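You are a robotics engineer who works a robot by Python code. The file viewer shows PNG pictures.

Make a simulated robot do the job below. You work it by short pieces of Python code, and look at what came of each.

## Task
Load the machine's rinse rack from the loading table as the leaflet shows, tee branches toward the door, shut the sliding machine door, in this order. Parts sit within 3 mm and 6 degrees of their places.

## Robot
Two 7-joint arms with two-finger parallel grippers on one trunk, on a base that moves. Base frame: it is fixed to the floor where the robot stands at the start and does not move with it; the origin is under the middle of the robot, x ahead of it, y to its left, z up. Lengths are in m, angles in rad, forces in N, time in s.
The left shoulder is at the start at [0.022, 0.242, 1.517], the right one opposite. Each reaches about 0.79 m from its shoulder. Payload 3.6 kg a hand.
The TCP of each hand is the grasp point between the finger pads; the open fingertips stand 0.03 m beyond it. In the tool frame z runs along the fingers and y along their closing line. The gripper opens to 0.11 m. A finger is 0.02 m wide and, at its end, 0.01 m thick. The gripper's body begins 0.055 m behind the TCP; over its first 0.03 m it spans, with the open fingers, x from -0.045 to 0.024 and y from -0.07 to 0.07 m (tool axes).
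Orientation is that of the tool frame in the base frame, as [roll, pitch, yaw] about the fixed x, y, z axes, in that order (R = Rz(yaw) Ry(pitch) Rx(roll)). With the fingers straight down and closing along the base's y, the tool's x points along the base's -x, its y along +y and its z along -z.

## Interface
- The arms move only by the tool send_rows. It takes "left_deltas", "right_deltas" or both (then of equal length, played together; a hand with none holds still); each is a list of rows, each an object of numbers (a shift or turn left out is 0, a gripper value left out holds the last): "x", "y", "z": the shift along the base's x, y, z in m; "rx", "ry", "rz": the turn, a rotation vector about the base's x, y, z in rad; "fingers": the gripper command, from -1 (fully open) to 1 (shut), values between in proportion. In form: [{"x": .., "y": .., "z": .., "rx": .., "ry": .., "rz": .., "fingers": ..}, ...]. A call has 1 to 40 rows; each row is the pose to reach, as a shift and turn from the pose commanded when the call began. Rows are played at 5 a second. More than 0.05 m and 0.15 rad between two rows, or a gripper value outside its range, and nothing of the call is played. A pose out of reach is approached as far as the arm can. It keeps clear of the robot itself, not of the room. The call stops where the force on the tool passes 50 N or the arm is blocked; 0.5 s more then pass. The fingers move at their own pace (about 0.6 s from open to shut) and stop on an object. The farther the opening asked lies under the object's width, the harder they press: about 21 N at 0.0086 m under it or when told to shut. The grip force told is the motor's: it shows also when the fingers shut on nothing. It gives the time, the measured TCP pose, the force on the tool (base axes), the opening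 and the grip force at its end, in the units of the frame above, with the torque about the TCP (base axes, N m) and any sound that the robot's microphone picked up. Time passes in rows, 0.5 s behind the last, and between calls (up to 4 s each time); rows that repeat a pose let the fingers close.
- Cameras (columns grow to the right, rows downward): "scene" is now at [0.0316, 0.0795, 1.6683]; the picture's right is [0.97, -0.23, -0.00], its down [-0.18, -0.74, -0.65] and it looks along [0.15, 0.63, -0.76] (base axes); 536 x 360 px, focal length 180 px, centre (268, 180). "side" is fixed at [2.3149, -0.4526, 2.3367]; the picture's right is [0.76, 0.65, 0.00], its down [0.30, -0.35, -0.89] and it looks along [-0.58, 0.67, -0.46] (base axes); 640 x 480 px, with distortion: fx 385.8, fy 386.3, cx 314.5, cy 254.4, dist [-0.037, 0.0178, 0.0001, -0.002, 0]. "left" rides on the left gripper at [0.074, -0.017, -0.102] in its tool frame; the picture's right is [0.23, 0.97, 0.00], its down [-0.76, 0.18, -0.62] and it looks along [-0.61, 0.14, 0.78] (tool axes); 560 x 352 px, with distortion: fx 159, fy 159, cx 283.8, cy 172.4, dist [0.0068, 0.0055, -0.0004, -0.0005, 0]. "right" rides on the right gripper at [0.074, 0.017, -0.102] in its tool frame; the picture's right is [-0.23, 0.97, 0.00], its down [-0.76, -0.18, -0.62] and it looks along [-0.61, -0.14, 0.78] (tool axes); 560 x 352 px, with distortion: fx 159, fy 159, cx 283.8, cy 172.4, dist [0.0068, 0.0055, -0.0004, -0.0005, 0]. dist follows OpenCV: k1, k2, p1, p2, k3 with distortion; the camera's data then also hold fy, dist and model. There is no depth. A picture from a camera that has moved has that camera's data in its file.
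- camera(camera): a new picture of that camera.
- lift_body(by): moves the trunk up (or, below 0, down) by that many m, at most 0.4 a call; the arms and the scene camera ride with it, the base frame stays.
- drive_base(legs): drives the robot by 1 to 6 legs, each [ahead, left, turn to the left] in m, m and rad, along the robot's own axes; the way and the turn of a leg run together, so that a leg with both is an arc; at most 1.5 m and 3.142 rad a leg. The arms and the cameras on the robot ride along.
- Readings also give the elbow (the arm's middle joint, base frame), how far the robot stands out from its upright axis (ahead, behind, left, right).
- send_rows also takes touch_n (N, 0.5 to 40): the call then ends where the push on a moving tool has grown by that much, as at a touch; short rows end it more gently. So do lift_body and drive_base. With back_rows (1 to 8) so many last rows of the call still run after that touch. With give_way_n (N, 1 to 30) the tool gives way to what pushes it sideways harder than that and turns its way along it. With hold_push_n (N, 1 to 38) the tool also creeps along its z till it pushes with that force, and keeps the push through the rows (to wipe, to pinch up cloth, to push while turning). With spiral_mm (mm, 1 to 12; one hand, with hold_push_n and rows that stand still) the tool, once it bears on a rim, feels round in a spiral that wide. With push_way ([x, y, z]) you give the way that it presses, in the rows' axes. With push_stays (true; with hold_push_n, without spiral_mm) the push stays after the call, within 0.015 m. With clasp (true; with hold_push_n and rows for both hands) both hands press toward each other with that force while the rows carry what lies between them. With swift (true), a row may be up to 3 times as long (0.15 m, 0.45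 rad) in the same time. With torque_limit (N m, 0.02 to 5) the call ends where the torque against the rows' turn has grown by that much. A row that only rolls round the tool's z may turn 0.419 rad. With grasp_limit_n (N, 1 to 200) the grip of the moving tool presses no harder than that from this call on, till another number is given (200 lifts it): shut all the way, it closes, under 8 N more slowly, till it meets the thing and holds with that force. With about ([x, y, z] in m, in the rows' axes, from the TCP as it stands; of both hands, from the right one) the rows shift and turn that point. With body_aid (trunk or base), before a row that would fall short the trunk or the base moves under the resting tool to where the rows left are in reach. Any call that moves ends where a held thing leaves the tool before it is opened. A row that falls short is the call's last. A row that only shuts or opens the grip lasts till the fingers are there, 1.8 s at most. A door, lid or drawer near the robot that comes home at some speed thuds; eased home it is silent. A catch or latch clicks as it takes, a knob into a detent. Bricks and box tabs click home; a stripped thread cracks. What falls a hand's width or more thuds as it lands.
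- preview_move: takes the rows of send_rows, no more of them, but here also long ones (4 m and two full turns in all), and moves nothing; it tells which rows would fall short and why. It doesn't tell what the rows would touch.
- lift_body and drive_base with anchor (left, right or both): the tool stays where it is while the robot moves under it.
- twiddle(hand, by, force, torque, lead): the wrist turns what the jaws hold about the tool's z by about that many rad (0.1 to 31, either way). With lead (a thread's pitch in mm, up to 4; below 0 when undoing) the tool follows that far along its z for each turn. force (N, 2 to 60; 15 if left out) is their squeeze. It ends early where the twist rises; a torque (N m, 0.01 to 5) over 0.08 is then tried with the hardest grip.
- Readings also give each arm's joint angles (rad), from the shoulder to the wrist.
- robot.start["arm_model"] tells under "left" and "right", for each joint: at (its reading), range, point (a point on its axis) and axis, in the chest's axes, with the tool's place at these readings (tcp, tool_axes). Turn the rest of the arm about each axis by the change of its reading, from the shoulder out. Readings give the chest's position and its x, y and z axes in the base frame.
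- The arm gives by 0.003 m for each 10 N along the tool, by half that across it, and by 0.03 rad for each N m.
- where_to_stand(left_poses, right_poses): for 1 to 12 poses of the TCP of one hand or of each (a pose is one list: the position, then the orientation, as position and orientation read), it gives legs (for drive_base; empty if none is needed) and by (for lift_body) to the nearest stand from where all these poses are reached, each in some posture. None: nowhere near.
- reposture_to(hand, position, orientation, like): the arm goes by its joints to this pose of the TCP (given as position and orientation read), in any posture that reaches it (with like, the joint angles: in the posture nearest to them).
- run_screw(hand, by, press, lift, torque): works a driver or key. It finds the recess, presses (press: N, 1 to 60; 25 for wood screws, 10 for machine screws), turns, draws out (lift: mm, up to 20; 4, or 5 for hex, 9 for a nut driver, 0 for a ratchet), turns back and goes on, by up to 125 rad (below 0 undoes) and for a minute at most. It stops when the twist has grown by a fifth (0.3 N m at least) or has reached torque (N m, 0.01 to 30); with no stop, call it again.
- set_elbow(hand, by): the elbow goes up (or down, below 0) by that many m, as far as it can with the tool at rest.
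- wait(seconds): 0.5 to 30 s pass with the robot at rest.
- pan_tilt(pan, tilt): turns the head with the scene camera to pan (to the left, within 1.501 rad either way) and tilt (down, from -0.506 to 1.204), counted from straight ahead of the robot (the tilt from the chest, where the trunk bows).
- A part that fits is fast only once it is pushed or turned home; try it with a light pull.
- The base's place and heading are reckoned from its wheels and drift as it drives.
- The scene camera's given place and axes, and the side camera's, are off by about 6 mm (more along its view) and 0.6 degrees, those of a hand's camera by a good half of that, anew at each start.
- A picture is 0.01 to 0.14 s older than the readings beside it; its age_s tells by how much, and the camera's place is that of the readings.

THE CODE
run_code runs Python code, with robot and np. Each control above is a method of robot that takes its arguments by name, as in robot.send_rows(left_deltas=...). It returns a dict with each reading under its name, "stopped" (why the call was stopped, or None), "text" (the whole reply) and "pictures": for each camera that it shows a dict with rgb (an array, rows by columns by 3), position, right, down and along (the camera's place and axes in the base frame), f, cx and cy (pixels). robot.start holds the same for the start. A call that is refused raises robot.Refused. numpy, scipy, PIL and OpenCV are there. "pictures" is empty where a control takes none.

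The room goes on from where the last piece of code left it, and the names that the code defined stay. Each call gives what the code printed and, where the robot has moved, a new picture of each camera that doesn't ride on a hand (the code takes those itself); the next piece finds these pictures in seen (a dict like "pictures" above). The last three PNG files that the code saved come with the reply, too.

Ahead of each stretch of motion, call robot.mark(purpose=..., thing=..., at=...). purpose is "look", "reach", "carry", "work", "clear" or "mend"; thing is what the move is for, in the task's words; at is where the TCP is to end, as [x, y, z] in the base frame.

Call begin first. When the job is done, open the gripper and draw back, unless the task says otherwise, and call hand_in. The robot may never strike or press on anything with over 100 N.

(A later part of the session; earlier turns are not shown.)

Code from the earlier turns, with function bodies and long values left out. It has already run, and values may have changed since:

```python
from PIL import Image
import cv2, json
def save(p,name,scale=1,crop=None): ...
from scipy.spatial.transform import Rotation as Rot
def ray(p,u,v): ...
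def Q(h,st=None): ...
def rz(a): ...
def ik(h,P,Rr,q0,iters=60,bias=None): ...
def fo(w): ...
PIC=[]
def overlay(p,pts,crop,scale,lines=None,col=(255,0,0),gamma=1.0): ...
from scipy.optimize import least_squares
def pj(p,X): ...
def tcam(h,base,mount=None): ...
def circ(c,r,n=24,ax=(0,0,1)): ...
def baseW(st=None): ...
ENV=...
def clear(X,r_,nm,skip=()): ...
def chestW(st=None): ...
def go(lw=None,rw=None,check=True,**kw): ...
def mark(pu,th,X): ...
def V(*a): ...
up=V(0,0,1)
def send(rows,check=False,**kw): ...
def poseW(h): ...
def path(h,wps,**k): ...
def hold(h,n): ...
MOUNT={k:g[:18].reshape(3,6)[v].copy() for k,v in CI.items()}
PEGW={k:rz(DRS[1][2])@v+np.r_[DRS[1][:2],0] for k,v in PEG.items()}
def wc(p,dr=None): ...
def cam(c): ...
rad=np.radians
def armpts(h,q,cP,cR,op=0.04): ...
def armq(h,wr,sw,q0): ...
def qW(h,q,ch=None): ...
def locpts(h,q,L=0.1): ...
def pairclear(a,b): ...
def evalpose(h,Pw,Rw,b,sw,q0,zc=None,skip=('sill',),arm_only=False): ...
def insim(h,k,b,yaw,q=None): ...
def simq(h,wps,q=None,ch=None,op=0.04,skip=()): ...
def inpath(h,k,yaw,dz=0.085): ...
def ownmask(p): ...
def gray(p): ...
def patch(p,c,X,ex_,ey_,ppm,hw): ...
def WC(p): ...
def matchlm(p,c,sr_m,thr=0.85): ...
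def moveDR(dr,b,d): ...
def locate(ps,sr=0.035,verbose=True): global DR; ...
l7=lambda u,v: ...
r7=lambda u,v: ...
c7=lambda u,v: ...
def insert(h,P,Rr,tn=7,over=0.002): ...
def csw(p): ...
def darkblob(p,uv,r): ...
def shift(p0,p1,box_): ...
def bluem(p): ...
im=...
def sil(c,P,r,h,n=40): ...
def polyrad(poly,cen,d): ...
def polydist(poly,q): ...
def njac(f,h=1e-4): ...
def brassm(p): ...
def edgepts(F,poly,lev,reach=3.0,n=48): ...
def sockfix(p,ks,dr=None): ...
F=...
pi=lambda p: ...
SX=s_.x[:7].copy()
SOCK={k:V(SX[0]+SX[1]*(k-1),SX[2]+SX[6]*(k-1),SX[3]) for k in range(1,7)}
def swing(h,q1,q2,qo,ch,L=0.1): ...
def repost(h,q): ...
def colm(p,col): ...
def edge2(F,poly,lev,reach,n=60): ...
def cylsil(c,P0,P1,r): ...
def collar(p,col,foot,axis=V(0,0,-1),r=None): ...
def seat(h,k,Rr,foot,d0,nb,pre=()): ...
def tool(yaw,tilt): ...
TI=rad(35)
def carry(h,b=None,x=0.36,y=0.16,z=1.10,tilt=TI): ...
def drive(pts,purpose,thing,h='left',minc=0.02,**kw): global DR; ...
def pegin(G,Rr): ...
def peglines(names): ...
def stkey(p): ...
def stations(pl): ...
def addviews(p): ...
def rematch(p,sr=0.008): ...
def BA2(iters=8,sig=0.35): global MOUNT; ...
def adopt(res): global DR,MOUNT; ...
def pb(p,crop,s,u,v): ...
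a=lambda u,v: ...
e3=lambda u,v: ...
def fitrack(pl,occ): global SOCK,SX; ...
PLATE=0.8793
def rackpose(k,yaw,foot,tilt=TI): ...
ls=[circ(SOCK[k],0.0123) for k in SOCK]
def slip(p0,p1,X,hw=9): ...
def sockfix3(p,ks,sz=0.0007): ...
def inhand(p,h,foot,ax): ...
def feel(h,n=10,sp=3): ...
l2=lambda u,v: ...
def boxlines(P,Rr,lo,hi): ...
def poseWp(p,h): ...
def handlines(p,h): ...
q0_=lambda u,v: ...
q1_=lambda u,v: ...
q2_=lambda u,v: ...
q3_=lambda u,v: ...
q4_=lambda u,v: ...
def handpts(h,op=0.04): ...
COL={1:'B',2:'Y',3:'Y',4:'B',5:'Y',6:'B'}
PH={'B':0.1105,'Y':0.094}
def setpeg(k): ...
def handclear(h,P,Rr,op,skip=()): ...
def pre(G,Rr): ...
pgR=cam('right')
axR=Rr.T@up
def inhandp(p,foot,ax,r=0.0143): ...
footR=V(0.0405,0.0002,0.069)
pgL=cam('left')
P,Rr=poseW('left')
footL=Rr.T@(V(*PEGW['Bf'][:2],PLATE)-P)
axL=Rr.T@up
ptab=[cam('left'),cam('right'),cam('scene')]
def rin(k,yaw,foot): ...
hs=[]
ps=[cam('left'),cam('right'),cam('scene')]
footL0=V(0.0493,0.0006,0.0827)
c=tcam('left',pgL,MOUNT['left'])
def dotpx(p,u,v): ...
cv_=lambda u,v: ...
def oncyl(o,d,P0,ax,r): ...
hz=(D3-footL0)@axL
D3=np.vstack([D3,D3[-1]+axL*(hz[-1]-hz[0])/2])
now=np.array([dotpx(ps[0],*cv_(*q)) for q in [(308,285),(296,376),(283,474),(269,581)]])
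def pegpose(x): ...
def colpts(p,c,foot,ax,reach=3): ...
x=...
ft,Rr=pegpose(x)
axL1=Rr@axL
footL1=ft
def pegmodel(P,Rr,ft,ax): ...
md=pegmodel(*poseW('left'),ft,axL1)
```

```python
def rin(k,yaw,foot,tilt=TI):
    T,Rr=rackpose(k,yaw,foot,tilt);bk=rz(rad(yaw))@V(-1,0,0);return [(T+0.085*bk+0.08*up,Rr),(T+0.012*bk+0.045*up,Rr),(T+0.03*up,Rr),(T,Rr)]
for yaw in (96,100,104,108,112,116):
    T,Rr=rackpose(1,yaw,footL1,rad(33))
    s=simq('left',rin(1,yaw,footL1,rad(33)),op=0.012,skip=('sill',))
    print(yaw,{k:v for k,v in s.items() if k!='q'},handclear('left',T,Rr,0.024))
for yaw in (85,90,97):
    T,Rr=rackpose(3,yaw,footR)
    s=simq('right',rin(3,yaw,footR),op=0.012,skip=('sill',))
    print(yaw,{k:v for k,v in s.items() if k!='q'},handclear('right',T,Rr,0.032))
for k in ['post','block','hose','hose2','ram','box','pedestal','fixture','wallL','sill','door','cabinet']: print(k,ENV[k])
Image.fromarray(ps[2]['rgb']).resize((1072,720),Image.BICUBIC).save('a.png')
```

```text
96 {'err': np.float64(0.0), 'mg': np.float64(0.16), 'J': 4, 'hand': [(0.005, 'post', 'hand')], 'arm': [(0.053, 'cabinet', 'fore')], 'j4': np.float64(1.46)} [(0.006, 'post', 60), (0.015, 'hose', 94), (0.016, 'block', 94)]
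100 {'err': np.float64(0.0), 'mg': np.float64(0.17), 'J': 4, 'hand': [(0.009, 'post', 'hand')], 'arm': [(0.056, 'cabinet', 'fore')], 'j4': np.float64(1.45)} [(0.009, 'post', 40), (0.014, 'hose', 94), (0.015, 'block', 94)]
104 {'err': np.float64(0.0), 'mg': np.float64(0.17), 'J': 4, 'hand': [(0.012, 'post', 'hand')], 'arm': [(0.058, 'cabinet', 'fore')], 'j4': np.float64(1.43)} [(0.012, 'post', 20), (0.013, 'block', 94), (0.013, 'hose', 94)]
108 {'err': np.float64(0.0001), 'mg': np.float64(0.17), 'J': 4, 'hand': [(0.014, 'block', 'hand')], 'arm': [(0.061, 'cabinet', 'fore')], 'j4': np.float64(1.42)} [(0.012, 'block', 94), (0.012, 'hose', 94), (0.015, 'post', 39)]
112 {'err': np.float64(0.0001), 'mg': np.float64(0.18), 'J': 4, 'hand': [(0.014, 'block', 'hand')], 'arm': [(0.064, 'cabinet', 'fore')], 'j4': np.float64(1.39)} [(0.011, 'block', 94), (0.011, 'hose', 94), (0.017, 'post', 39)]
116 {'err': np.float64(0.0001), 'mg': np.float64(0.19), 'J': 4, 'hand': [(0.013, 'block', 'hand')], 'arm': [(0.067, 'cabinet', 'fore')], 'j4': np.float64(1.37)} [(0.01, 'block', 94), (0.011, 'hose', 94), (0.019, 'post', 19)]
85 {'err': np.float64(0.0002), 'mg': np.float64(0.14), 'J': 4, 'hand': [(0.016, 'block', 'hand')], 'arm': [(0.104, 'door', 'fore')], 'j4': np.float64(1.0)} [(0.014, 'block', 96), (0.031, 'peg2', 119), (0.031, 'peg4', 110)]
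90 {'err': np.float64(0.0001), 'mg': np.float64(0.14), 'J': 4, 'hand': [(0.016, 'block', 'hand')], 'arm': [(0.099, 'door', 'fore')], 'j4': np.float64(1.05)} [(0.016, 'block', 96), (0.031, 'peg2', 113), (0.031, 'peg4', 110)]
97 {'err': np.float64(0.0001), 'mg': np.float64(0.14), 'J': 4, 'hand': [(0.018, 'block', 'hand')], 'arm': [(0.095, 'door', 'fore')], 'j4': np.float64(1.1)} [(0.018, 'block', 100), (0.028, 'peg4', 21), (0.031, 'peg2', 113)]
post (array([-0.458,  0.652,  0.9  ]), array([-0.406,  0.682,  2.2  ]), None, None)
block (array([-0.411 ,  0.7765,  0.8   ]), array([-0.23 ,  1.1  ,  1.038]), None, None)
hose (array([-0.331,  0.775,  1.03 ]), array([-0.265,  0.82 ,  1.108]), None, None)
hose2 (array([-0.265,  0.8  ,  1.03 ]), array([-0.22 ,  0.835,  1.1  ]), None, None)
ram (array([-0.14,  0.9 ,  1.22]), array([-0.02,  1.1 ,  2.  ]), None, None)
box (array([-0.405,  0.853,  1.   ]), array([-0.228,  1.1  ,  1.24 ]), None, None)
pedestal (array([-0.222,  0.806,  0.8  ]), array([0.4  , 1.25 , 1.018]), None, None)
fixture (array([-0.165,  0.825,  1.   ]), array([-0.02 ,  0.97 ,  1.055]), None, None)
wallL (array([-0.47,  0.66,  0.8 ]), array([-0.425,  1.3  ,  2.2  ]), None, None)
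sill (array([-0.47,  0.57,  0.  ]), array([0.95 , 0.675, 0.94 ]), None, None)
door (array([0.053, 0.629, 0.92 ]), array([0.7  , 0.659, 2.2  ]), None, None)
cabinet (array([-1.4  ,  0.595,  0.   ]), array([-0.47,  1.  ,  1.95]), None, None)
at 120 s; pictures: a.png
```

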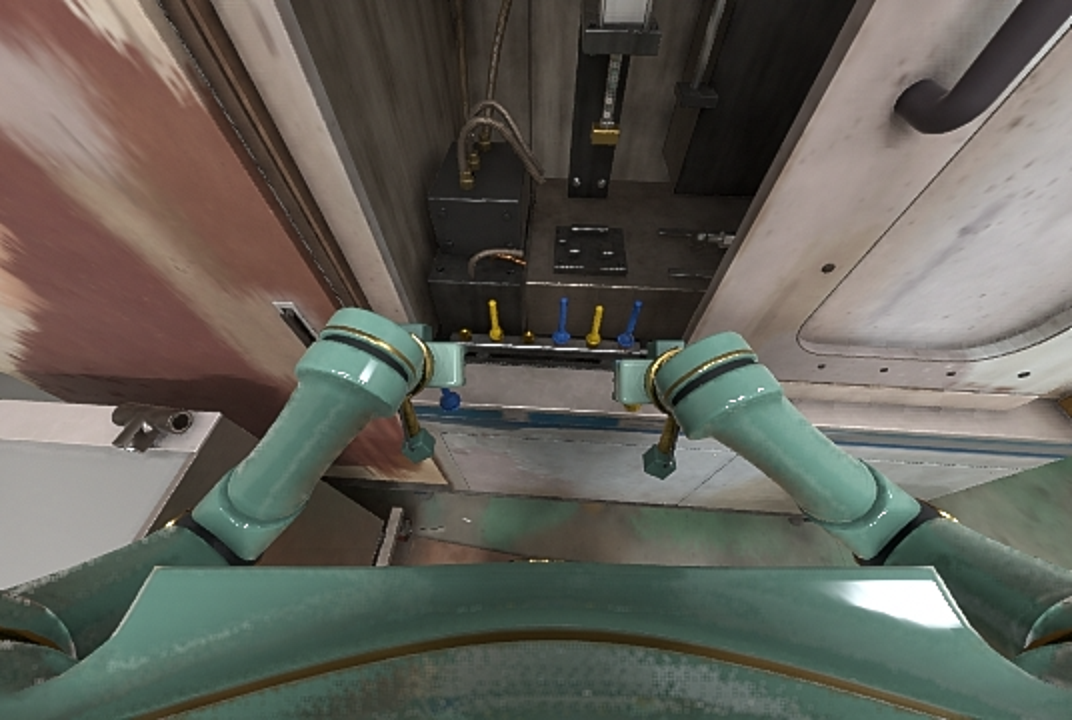

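```python
wl=rin(1,108,footL1,rad(33))
mark('carry','blue peg',wl[-1][0])
go(lw=wl[:3],step=0.03)
p1=cam('left');c1=cam('scene')
print(sockfix(p1,[1,3]),sockfix(p1,[1]),sockfix(p1,[3]))
print(collar(p1,'B',footL1,axL1))
P,Rr=poseWp(p1,'left');F=P+Rr@footL1;print('foot',F,'ax',Rr@axL1, F-SOCK[1])
im=overlay(wc(p1),None,(180,80,400,260),5,lines=[circ(SOCK[k],0.012) for k in (1,2,3)]+[circ(F,0.0171),circ(F-0.018*up,0.006)],gamma=0.7)
Image.fromarray(im).save('a.png')
```

```text
left [-0.347   0.7322  1.0765] F [-0.3 -0.1  0.1] T [ 0.01 -0.01  0.01] open 0.0104 20.8 q [ 0.82  0.27 -0.78  1.48  0.84 -1.87  1.51] elb [-0.476  0.4    1.164]
right [-0.0363  0.5305  1.1126] F [-0.3  0.5  0.1] T [ 0.04 -0.03 -0.03] open 0.0109 21.1 q [ 0.42  0.49 -0.81  2.45  1.15 -2.52  1.97] elb [0.203 0.348 1.109]
base [-0.1526  0.1598  1.6442] chest z 1.3702 t 122.9
Traceback (most recent call last):
  File "code84", line 5, in <module>
    print(sockfix(p1,[1,3]),sockfix(p1,[1]),sockfix(p1,[3]))
                                            ~~~~~~~^^^^^^^^
  File "code47", line 20, in sockfix
    s_=least_squares(f,d,jac=njac(f),loss='cauchy',f_scale=0.3,x_scale=0.001);d=s_.x
  File "code47", line 19, in <lambda>
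    f=lambda x:np.concatenate([polydist(sil(c,SOCK[k]+np.r_[x,0],SX[4],SX[5]),q) for k,q in ob])
               ~~~~~~~~~~~~~~^^^^^^^^^^^^^^^^^^^^^^^^^^^^^^^^^^^^^^^^^^^^^^^^^^^^^^^^^^^^^^^^^^^
ValueError: need at least one array to concatenate
at 123 s; pictures: scene, side
```

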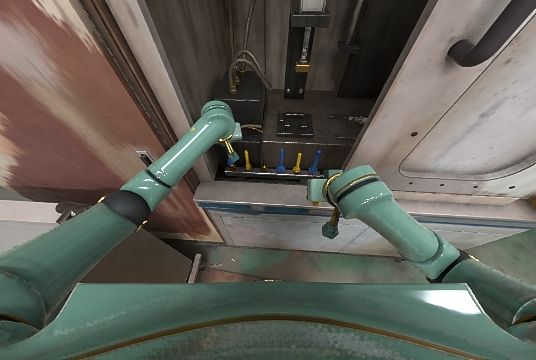

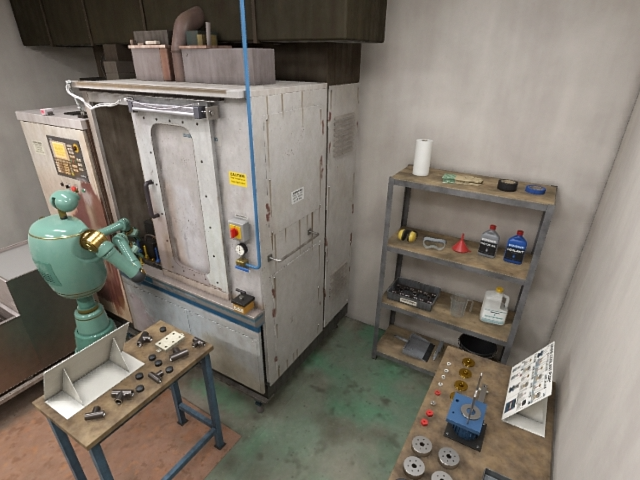

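```python
for ks in ([1],[1,3]):
    try: print(sockfix(p1,ks))
    except Exception as e: print(e)
print(collar(p1,'B',footL1,axL1))
P,Rr=poseWp(p1,'left');F=P+Rr@footL1;print('foot',F,'ax',Rr@axL1, F-SOCK[1])
im=overlay(wc(p1),None,(180,60,420,240),5,lines=[circ(SOCK[k],0.012) for k in (1,2,3)]+[circ(F,0.0171),circ(F-0.018*up,0.006)],gamma=0.7)
Image.fromarray(im).save('a.png')
Image.fromarray(overlay(wc(p1),None,(0,0,560,352),2,gamma=0.7)).save('b.png')
```

```text
(array([-0.0009,  0.0003,  0.    ]), 0.29, 37)
(array([-0.0009,  0.0003,  0.    ]), 0.29, 37)
(array([0.0581, 0.0001, 0.1016]), np.float64(0.0173), 0.12, 41)
foot [-0.3491  0.7389  0.9597] ax [ 0.0036 -0.0022  1.    ] [-0.0014 -0.0013  0.0313]
at 123 s; pictures: a.png, b.png
```

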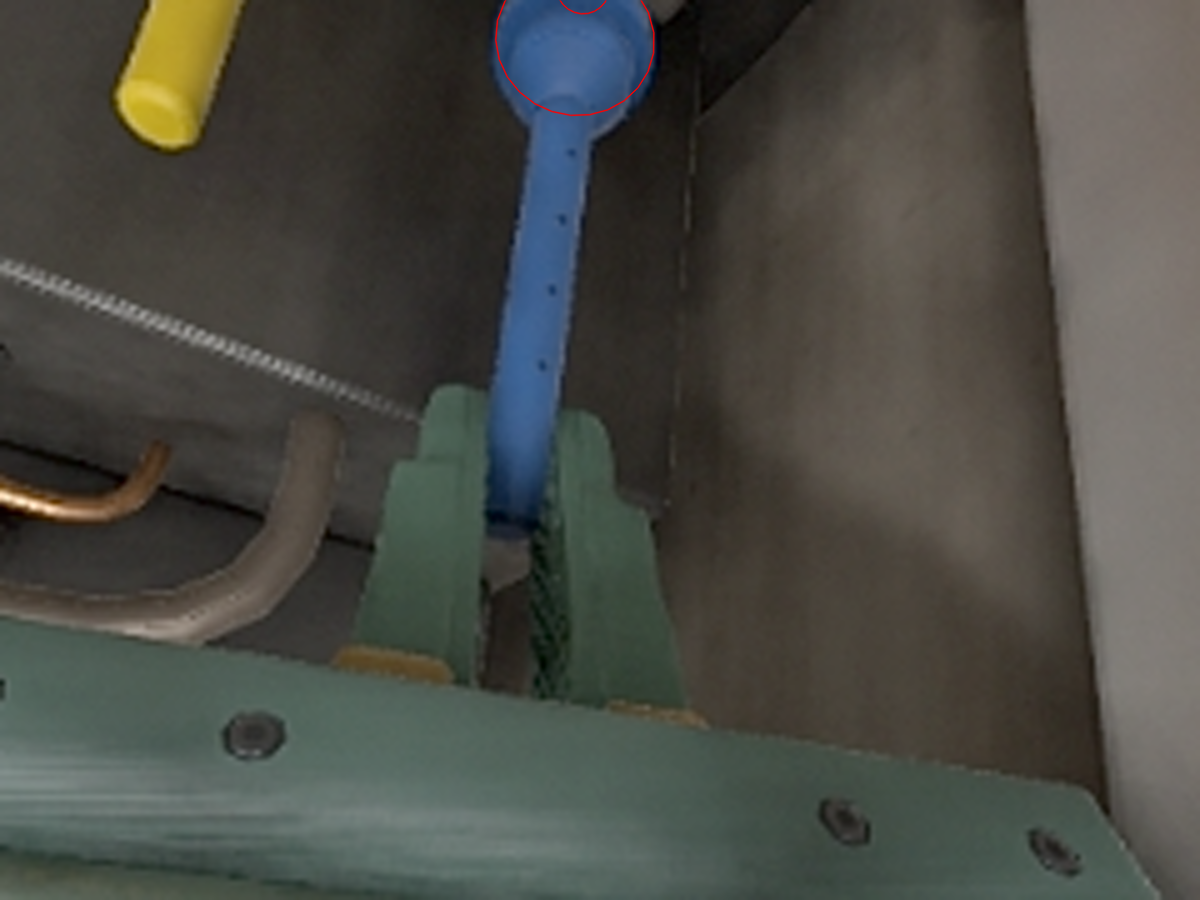

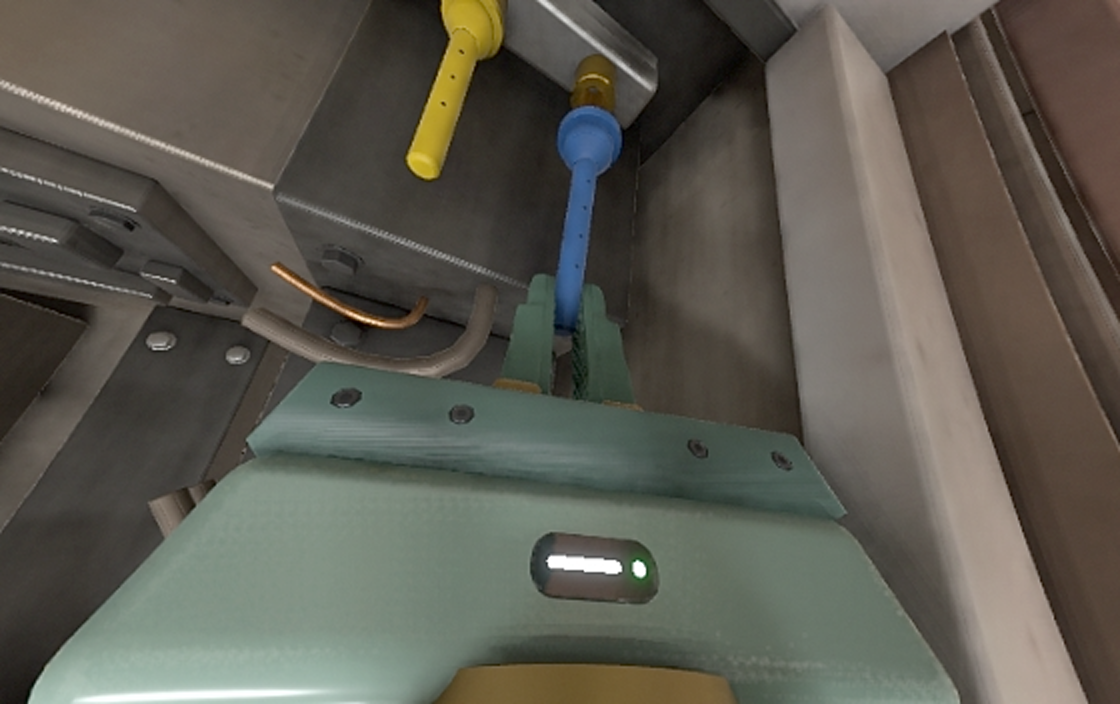

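```python
c=wc(p1);d=V(-0.0007,0.0012,0)
def closed(x): return np.vstack([x,x[:1]])
def ov2(p,crop,scale,polys,gamma=0.7,cols=None):
    im=overlay(p,None,crop,scale,gamma=gamma)
    for i,l in enumerate(polys):
        cv2.polylines(im,[np.round(((np.asarray(l)-np.array(crop[:2])+0.5)*scale-0.5)*16).astype(np.int32)],True,(cols[i] if cols else (255,0,0)),1,cv2.LINE_AA,4)
    return im
polys=[sil(c,SOCK[1]+d,SX[4],SX[5]),cylsil(c,F,F+0.003*up,0.0171),cylsil(c,SOCK[2]+d,SOCK[2]+d+0.003*up,0.0142),cylsil(c,SOCK[2]+d+0.03*up,SOCK[2]+d+PH['Y']*up,0.006)]
Image.fromarray(ov2(c,(195,0,345,100),8,polys)).save('a.png');print(SX)
```

```text
[-0.3476  0.068   0.7402  0.9284  0.0123  0.0167  0.0006]
at 123 s; pictures: a.png
```

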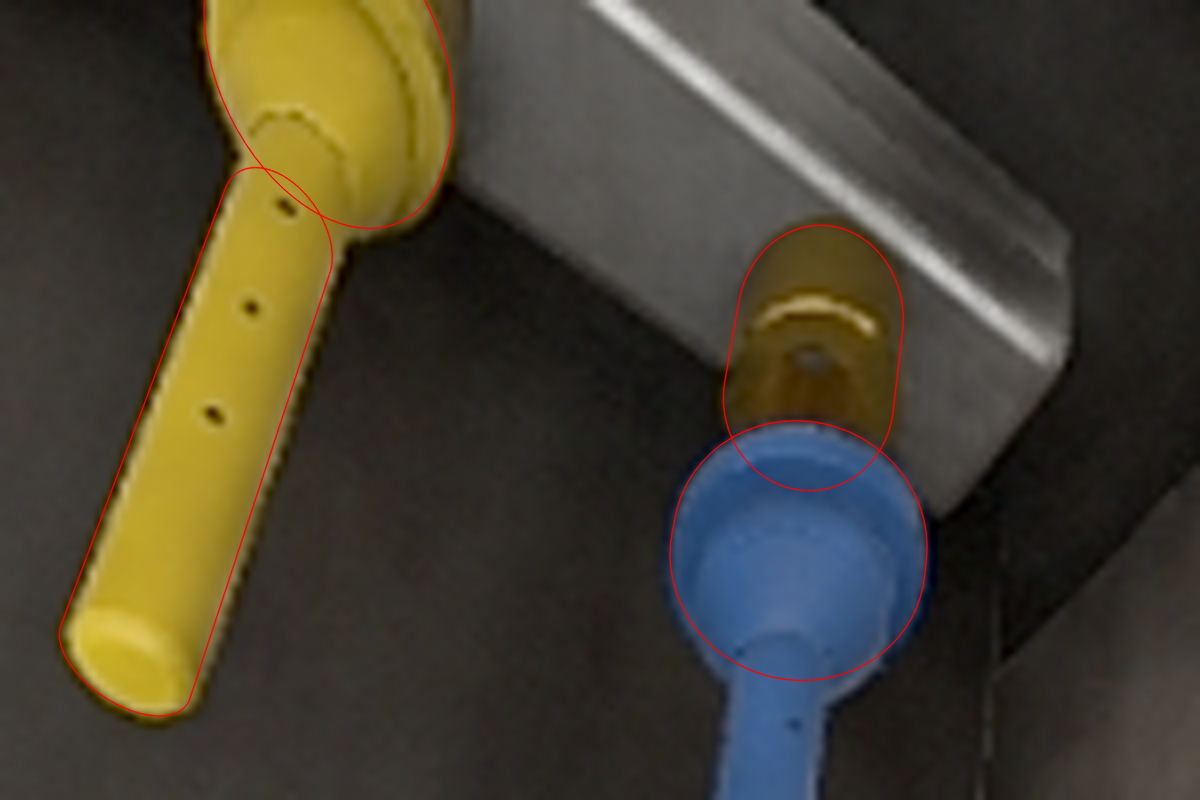

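```python
P,Rr=poseW('left');Fn=P+Rr@footL1;print(Fn-SOCK[1])
mark('work','blue peg',P+V(0.0003,0.0018,-0.031))
go(lw=[(P+V(0.0003,0.0018,-0.009),Rr)],step=0.02)
x=feel('left');print(x['text'])
p2=cam('left');P,Rr=poseWp(p2,'left');print(P+Rr@footL1-SOCK[1]);print(collar(p2,'B',footL1,axL1))
Image.fromarray(overlay(wc(p2),None,(160,0,420,200),4,gamma=0.7)).save('a.png')
```

```text
[-0.0022 -0.0001  0.0307]
left [-0.3487  0.7361  1.0672] F [ 0.3  0.8 -0.9] T [-0.01 -0.03 -0.01] open 0.0104 20.7 q [ 0.81  0.27 -0.78  1.45  0.82 -1.83  1.5 ] elb [-0.479  0.401  1.165]
right [-0.0363  0.5304  1.1126] F [0.1 0.3 0.1] T [-0.03 -0.04  0.  ] open 0.0109 21.0 q [ 0.42  0.49 -0.81  2.45  1.15 -2.52  1.97] elb [0.203 0.348 1.109]
base [-0.1526  0.1598  1.6442] chest z 1.3702 t 123.8
STOPPED: stopped in row 3 (left hand): it sank and bears again, or is held from two sides; the commanded pose is now the measured one
left [-0.3469  0.7344  1.0449] F [ 1.  -0.8 -3.8] T [-0.03 -0.04  0.  ] open 0.0104 21.0 q [ 0.79  0.26 -0.81  1.41  0.76 -1.74  1.48] elb [-0.473  0.398  1.157]
right [-0.0359  0.5298  1.1141] F [-0.4 -0.7 -0.2] T [ 0.04  0.01 -0.02] open 0.0109 21.2 q [ 0.42  0.48 -0.81  2.45  1.16 -2.53  1.97] elb [0.203 0.346 1.11 ]
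base [-0.1526  0.1598  1.6442] chest z 1.37 t 126.8
NOTE ['the left tool went since the first touch: [0.0002, -0.0006, -0.0003]', 'heard: snap', 'stopped in row 3 (left hand): it sank and bears again, or is held from two sides; the commanded pose is now the measured one']
clock: 126.8
left_position: [-0.4569, 0.6604, 1.0449]
left_orientation: [-3.141, 0.585, -1.114]
left_ft_force: [1.1, -0.6, -3.8]
left_mean force: [-0.03, 0.69, 2.78]
left_moment: [-0.02, -0.04, 0.0]
left_opening: 0.0104
left_grip_force: 21.0
left_joint angles: [0.791, 0.265, -0.808, 1.414, 0.763, -1.745, 1.478]
left_elbow: [-0.5329, 0.309, 1.1568]
right_position: [-0.1195, 0.5032, 1.1141]
right_orientation: [-3.138, 0.615, -1.36]
right_ft_force: [-0.3, -0.8, -0.2]
right_mean force: [-0.14, -0.04, -0.2]
right_moment: [0.04, 0.02, -0.02]
right_opening: 0.0109
right_grip_force: 21.2
right_joint angles: [0.421, 0.485, -0.806, 2.452, 1.164, -2.527, 1.972]
right_elbow: [0.1434, 0.356, 1.1096]
left joints allow a turn about the tool's z of: [4.887, -2.094]
the left tool went since the first touch: [0.0002, -0.0006, -0.0003]
trunk travel left (down, up): [-0.481, 0.282]
robot x, y, heading: [-0.1812, 0.1201, 1.79]
stands out: [0.613, 0.3, 0.38, 0.442]
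chest position: [-0.185, 0.1339, 1.37]
chest axes: [[-0.2157, 0.9759, -0.0346], [-0.9764, -0.2158, -0.0001], [-0.0075, 0.0338, 0.9994]]
head pan, tilt: [0.0, 0.949]
heard: snap
stopped in row 3 (left hand): it sank and bears again, or is held from two sides; the commanded pose is now the measured one
[-0.0017  0.0015 -0.0003]
(array([0.0576, 0.    , 0.1019]), np.float64(0.0174), 0.23, 41)
at 127 s; pictures: scene, side, a.png
```

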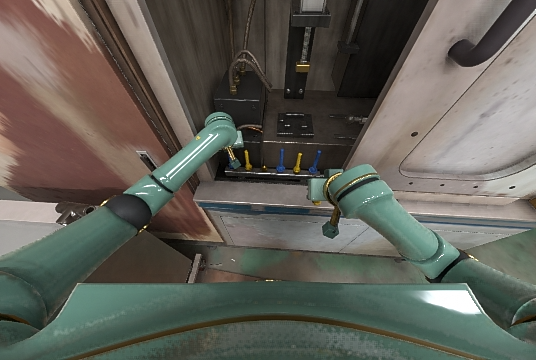

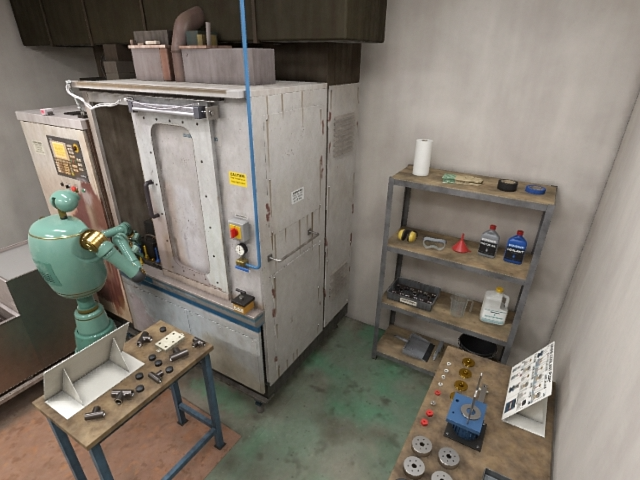

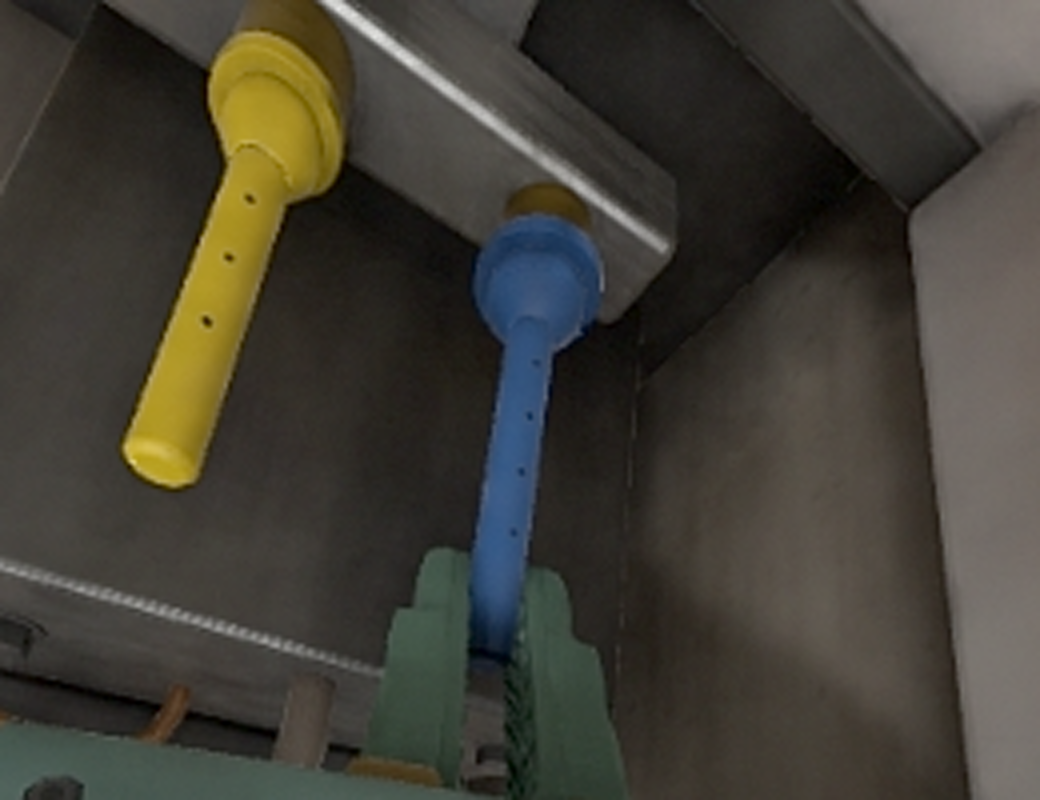

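```python
setpeg(1)
def simrows(rows,skip=('sill',),op={'left':0.03,'right':0.03},extra=None):
    cP,cR=chestW();n=max(len(v) for v in rows.values());q={h:Q(h) for h in ('left','right')};pc=9;worst={}
    for i in range(n):
        pts={}
        for h in q:
            if h in rows:
                P,Rr,f=rows[h][min(i,len(rows[h])-1)];q[h],e=ik(h,cR.T@(P-cP),cR.T@Rr,q[h])
                if e>1e-3: print('ik',h,i,round(e,4))
            pts[h]=armpts(h,q[h],cP,cR,op[h])
            if h in rows:
                for d,k,nn in clear(*pts[h],skip=skip):
                    if (k,h) not in worst or d<worst[k,h][0]: worst[k,h]=(d,k,h,nn,i)
        pc=min(pc,pairclear(pts['left'],pts['right']))
    print('pair',round(pc,3),sorted(worst.values())[:5]);return q
P,Rr=poseW('left');bk=rz(rad(108))@V(-1,0,0)
cl=carry('left',x=0.37,y=0.15,z=1.11)
rl=[(P,Rr,fo(0.026))]+path('left',[(P-0.04*Rr[:,2],Rr),(P+0.09*bk+0.05*up,Rr),cl],step=0.035)
wr=rin(3,97,footR)
rr=hold('right',4)+path('right',wr[:3],step=0.03)
print(len(rl),len(rr));simrows({'left':rl,'right':rr},skip=('sill','peg1'))
```

```text
9 16
pair 0.042 [(0.01, 'block', 'left', 'hand', 0), (0.01, 'hose', 'left', 'hand', 0), (0.014, 'post', 'left', 'hand', 0), (0.018, 'block', 'right', 'hand', 15), (0.025, 'wallL', 'left', 'hand', 0)]
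at 127 s; pictures: none, as the robot has not moved
```

```python
mark('carry','yellow peg',wr[-1][0])
send({'left':rl,'right':rr},check=True)
p1=cam('right');c1=cam('scene')
print(sockfix(p1,[3]))
print(collar(p1,'Y',footR,axR))
P,Rr=poseWp(p1,'right');F=P+Rr@footR;print('foot',F,'ax',Rr@axR, F-SOCK[3])
c=wc(p1);d=V(-0.0005,0.0015,0)
polys=[sil(c,SOCK[3]+d,SX[4],SX[5]),cylsil(c,F,F+0.003*up,0.0142)]+[cylsil(c,SOCK[k]+d,SOCK[k]+d+0.003*up,0.0142 if COL[k]=='Y' else 0.0171) for k in (2,4)]+[cylsil(c,SOCK[k]+d+0.03*up,SOCK[k]+d+PH[COL[k]]*up,0.006) for k in (2,4)]
Image.fromarray(ov2(c,(160,0,400,150),5,polys)).save('a.png')
```

```text
left [-0.3292  0.5191  1.1112] F [-0.7  0.2  0.8] T [ 0.02 -0.01  0.  ] open 0.0255 0.2 q [ 0.33  0.41 -0.68  2.43  1.08 -2.48  1.78] elb [-0.513  0.278  1.096]
right [-0.2089  0.7341  1.0364] F [-0.6 -0.3 -0.5] T [0.   0.02 0.02] open 0.0109 21.0 q [ 0.95  0.   -1.11  1.18  0.75 -1.54  1.43] elb [0.043 0.462 1.187]
base [-0.1526  0.1598  1.6442] chest z 1.3698 t 131.4
(array([-0.0005,  0.0005,  0.    ]), 0.26, 30)
(array([ 0.0406, -0.0002,  0.0689]), np.float64(0.0142), 0.12, 41)
foot [-0.2098  0.7403  0.9566] ax [-0.0004 -0.0007  1.    ] [ 0.0018 -0.0011  0.0282]
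at 131 s; pictures: scene, side, a.png
```

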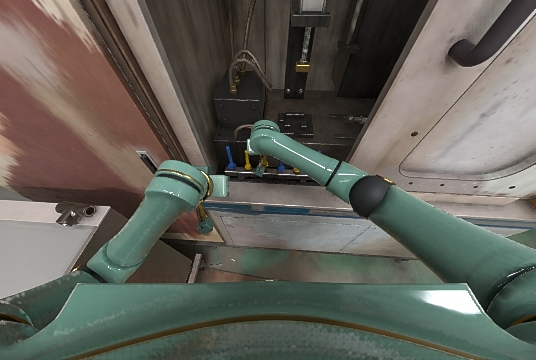

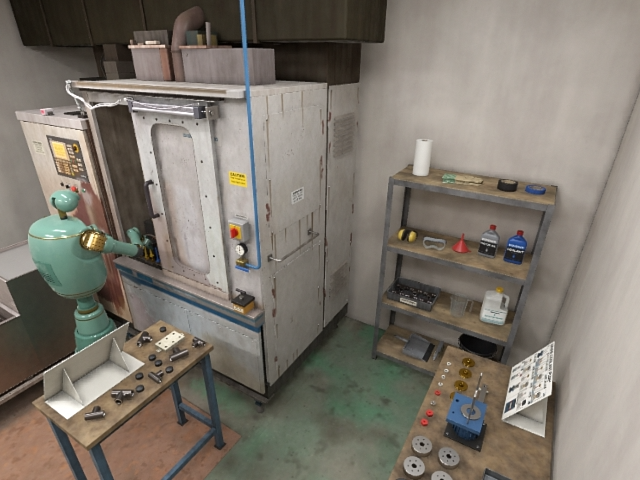

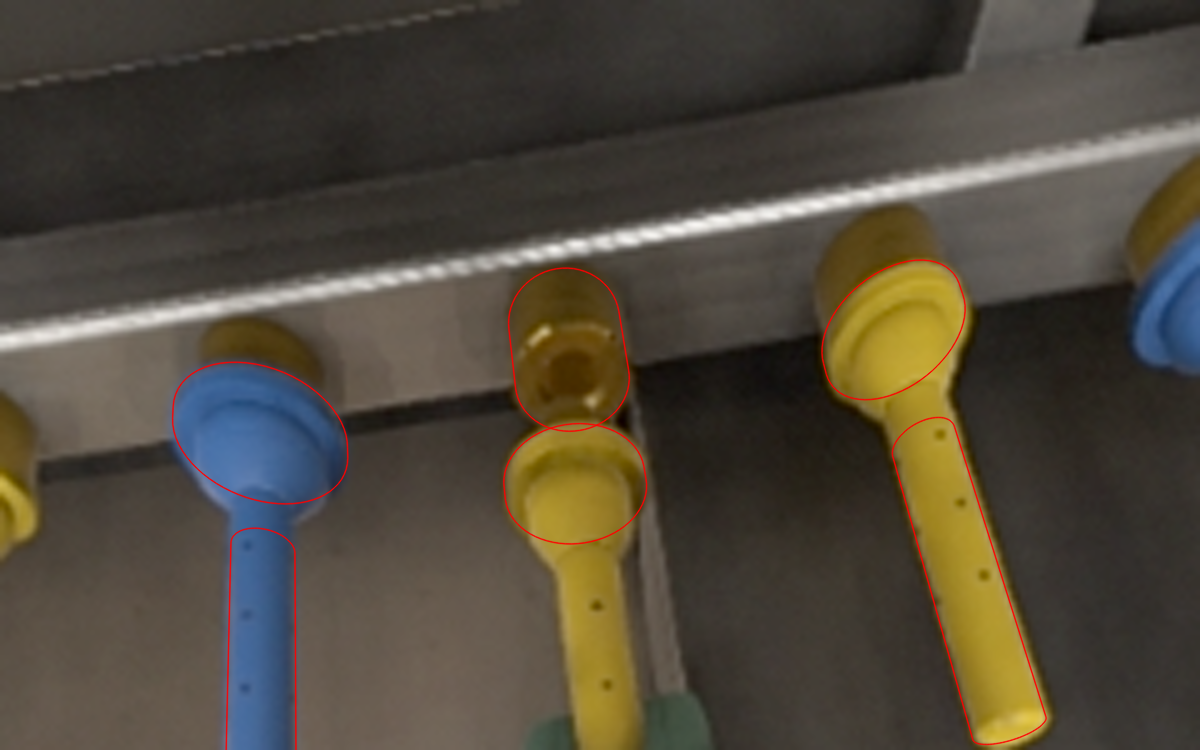

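```python
P,Rr=poseW('right');Fn=P+Rr@footR;print(Fn-SOCK[3])
sh=V(-0.0023,0.0019,0)
mark('work','yellow peg',P+sh-0.028*up)
go(rw=[(P+sh-0.0065*up,Rr)],step=0.02)
x=feel('right')
p2=cam('right');P,Rr=poseWp(p2,'right');print(P+Rr@footR-SOCK[3]);print(collar(p2,'Y',footR,axR))
Image.fromarray(overlay(wc(p2),None,(160,0,420,200),4,gamma=0.7)).save('a.png')
```

```text
[ 0.0012 -0.0009  0.0281]
left [-0.329   0.5191  1.1112] F [-0.3  0.3 -0.3] T [ 0.02 -0.01  0.03] open 0.0255 0.0 q [ 0.33  0.41 -0.68  2.43  1.08 -2.48  1.78] elb [-0.513  0.277  1.094]
right [-0.2135  0.7357  1.0291] F [-0.2  0.1 -0.7] T [ 0.01  0.02 -0.03] open 0.0109 20.9 q [ 0.95 -0.01 -1.12  1.14  0.74 -1.51  1.42] elb [0.038 0.465 1.184]
base [-0.1526  0.1598  1.6442] chest z 1.3698 t 132.3
STOPPED: stopped in row 3 (right hand): it sank and bears again, or is held from two sides; the commanded pose is now the measured one
left [-0.3282  0.5193  1.1117] F [ 0.5 -0.6  0.4] T [-0.03  0.02 -0.02] open 0.0255 0.1 q [ 0.33  0.41 -0.67  2.43  1.09 -2.49  1.78] elb [-0.513  0.278  1.096]
right [-0.213   0.7359  1.0083] F [-0.7 -0.3 -3.9] T [0.11 0.   0.  ] open 0.0109 21.1 q [ 0.93 -0.02 -1.14  1.08  0.69 -1.43  1.4 ] elb [0.034 0.458 1.18 ]
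base [-0.1526  0.1598  1.6442] chest z 1.3705 t 135.4
NOTE ['the right tool went since the first touch: [0.0003, 0.0008, -0.0007]', 'heard: snap', 'stopped in row 3 (right hand): it sank and bears again, or is held from two sides; the commanded pose is now the measured one']
[-0.0023  0.0007  0.0001]
(array([ 0.0407, -0.0003,  0.0689]), np.float64(0.0142), 0.08, 41)
at 135 s; pictures: scene, side, a.png
```

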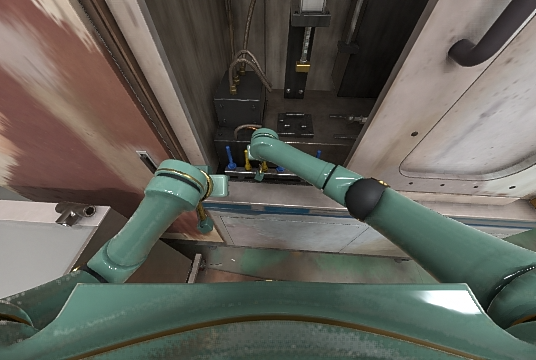

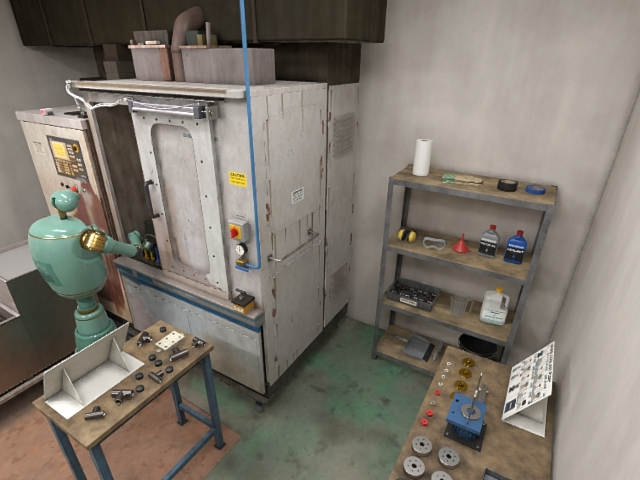

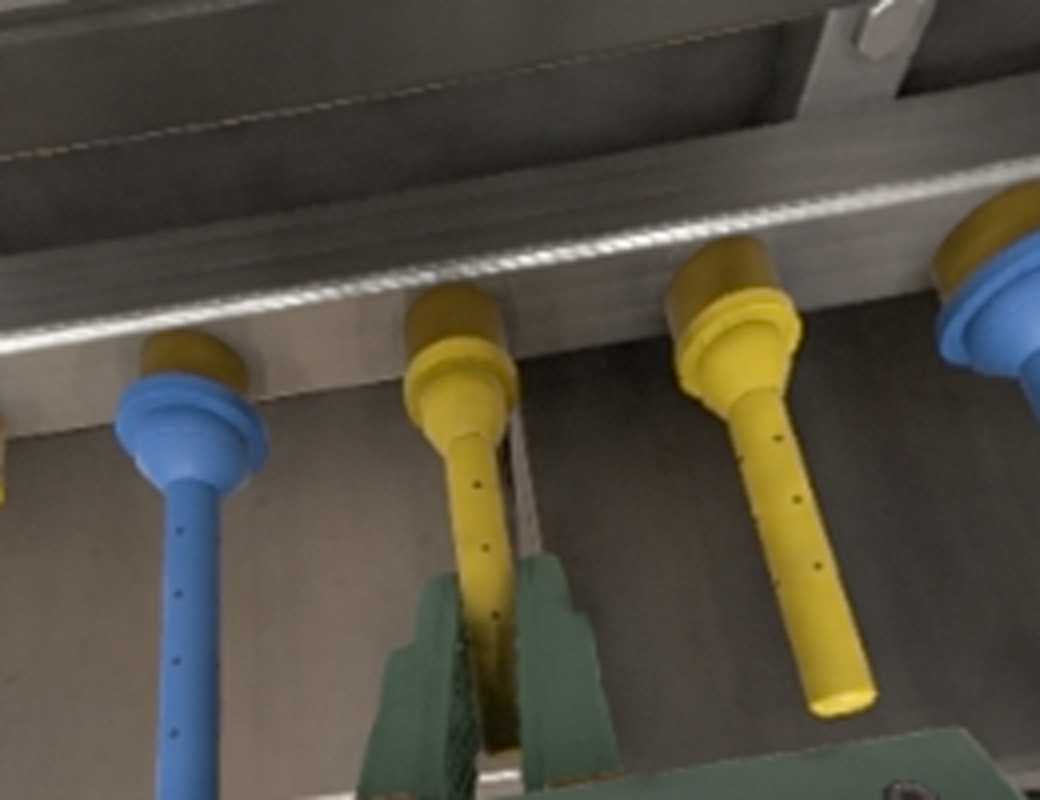

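```python
setpeg(3)
P,Rr=poseW('right');bk=rz(rad(97))@V(-1,0,0)
cr=carry('right',x=0.37,y=0.15,z=1.11)
rr=[(P,Rr,fo(0.032))]+path('right',[(P-0.05*Rr[:,2],Rr),(P+0.09*bk+0.075*up,Rr),cr],step=0.035)
simrows({'right':rr},skip=('sill','peg3'))
mark('clear','yellow peg',cr[0])
send({'right':rr},check=True)
psR=[cam('left'),cam('right'),cam('scene')]
save(psR[2],'a.png',5,(200,110,350,200))
Image.fromarray(overlay(wc(psR[0]),None,(0,0,560,352),2,gamma=0.7)).save('b.png')
```

```text
pair 0.042 [(0.017, 'block', 'right', 'hand', 0), (0.027, 'peg4', 'right', 'hand', 0), (0.03, 'peg2', 'right', 'hand', 0), (0.039, 'hose', 'right', 'hand', 0), (0.042, 'pedestal', 'right', 'hand', 0)]
left [-0.3287  0.5184  1.1139] F [-0.1  0.   0.3] T [ 0.01 -0.04  0.  ] open 0.0255 0.0 q [ 0.33  0.41 -0.67  2.43  1.09 -2.5   1.78] elb [-0.514  0.278  1.093]
right [-0.0302  0.5385  1.1117] F [ 0.4 -0.5  0.2] T [-0.   -0.01 -0.03] open 0.0318 0.0 q [ 0.4   0.49 -0.76  2.43  1.13 -2.46  1.87] elb [0.205 0.344 1.109]
base [-0.1526  0.1598  1.6442] chest z 1.3704 t 138.6
at 139 s; pictures: scene, side, a.png, b.png
```

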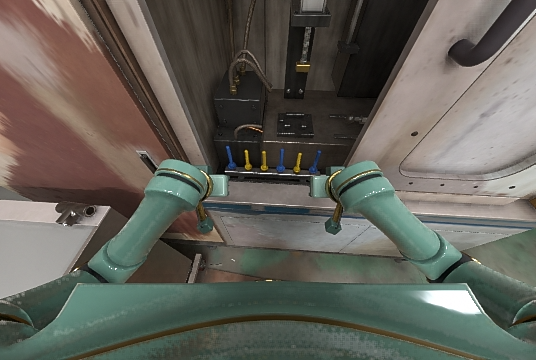

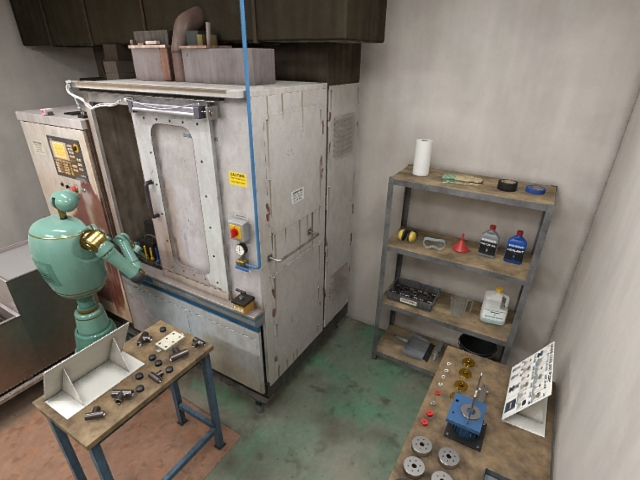

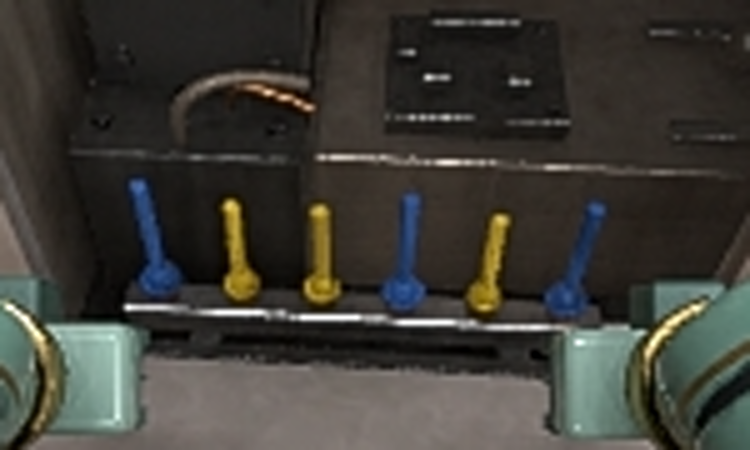

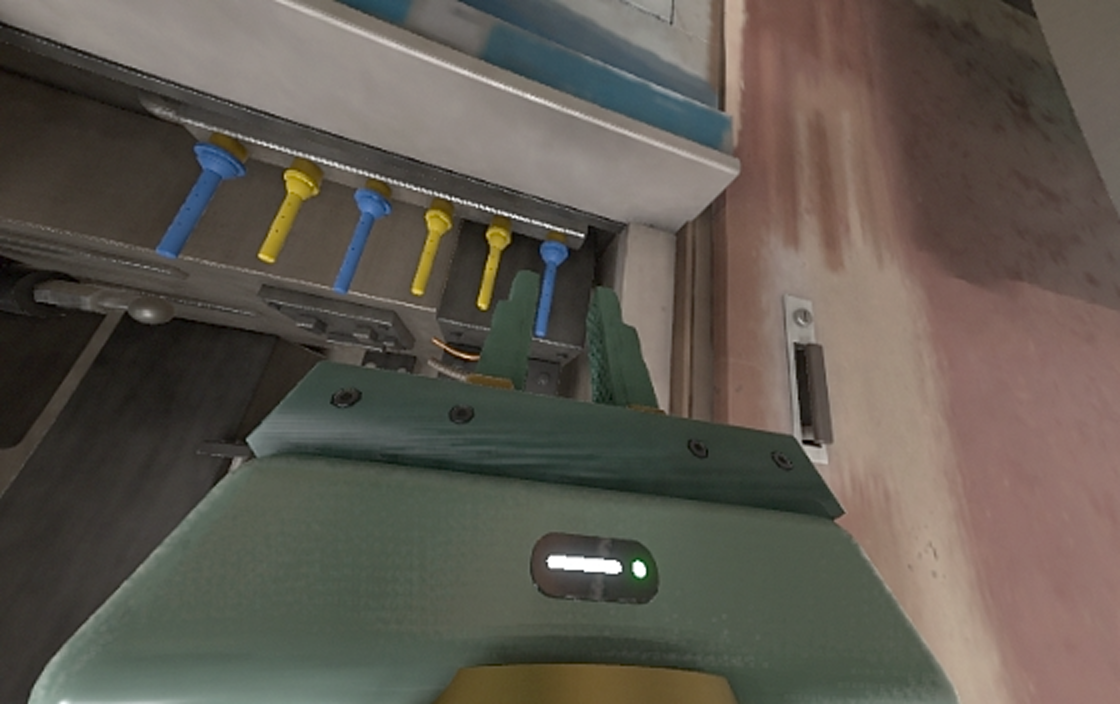

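```python
print(type(PIC),len(PIC))
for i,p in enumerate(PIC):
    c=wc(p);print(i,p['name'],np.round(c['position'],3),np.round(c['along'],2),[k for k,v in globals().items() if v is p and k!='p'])
```

```text
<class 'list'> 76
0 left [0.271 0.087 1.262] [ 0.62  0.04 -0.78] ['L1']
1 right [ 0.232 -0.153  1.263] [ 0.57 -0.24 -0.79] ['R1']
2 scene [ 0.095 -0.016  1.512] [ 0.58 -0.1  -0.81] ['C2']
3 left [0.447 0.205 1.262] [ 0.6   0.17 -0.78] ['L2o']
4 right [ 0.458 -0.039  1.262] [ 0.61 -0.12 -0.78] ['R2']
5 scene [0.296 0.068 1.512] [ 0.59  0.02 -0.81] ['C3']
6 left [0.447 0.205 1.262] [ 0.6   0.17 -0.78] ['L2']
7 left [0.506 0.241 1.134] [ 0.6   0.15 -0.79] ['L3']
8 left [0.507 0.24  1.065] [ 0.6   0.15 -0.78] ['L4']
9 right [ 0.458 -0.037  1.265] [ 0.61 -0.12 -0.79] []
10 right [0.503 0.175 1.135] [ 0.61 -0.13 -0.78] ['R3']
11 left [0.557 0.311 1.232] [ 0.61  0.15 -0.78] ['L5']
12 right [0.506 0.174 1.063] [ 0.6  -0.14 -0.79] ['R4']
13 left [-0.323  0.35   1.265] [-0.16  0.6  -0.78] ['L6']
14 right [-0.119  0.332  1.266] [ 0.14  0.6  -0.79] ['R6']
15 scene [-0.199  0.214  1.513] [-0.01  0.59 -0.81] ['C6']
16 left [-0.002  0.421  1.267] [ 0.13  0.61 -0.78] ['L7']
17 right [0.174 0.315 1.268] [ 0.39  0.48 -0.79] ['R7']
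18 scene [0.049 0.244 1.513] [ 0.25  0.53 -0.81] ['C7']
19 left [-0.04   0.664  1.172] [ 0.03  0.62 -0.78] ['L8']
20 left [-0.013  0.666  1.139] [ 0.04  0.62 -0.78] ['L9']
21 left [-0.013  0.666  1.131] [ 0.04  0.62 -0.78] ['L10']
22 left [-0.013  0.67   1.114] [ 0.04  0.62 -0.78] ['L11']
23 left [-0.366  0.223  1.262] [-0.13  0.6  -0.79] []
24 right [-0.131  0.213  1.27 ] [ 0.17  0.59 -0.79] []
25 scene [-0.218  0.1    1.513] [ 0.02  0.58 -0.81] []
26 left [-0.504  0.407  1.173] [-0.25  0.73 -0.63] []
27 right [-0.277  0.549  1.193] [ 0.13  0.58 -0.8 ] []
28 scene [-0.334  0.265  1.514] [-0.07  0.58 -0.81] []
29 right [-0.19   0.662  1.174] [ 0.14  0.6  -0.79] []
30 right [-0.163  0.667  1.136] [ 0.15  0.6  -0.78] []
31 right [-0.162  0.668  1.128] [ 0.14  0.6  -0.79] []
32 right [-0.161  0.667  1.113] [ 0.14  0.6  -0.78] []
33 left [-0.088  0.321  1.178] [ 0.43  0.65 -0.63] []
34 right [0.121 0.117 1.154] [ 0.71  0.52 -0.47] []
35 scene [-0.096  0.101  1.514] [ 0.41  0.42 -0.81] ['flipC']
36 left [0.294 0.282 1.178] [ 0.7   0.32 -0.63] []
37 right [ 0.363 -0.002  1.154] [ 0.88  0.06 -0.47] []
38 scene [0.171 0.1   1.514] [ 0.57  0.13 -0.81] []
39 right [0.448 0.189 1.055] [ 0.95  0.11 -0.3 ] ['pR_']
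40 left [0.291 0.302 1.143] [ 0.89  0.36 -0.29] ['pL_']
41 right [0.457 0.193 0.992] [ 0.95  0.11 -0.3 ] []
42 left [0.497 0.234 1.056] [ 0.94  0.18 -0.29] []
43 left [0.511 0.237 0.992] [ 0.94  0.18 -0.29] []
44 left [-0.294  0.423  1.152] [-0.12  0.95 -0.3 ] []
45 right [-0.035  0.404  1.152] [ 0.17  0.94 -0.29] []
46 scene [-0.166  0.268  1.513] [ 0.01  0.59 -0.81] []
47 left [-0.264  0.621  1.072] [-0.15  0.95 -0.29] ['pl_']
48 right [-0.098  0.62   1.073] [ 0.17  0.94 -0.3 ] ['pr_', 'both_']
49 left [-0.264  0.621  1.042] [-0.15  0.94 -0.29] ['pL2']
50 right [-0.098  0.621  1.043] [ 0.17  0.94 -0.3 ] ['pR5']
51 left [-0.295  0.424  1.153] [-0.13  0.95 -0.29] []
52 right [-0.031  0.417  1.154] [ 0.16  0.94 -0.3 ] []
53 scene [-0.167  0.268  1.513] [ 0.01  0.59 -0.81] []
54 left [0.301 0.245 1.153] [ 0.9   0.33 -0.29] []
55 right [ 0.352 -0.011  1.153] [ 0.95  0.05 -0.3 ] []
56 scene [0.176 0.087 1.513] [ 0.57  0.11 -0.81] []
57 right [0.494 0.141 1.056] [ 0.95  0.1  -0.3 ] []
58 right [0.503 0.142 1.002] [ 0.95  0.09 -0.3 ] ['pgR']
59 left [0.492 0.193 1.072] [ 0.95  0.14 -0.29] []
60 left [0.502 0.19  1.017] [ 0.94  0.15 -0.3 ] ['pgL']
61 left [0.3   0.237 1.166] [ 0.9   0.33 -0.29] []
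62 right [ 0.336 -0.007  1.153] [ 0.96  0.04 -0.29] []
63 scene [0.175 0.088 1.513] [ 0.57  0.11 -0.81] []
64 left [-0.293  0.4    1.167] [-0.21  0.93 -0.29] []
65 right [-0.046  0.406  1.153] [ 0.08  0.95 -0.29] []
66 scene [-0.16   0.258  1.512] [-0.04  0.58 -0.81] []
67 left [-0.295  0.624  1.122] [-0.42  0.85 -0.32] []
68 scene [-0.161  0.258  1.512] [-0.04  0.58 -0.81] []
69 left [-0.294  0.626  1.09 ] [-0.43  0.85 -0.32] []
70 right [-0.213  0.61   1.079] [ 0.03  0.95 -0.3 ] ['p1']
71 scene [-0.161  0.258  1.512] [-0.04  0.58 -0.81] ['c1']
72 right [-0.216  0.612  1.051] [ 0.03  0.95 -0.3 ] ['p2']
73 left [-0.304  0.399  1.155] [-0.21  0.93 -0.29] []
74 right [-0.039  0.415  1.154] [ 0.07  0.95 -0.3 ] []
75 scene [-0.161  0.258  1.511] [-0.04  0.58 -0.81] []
at 139 s; pictures: none, as the robot has not moved
```

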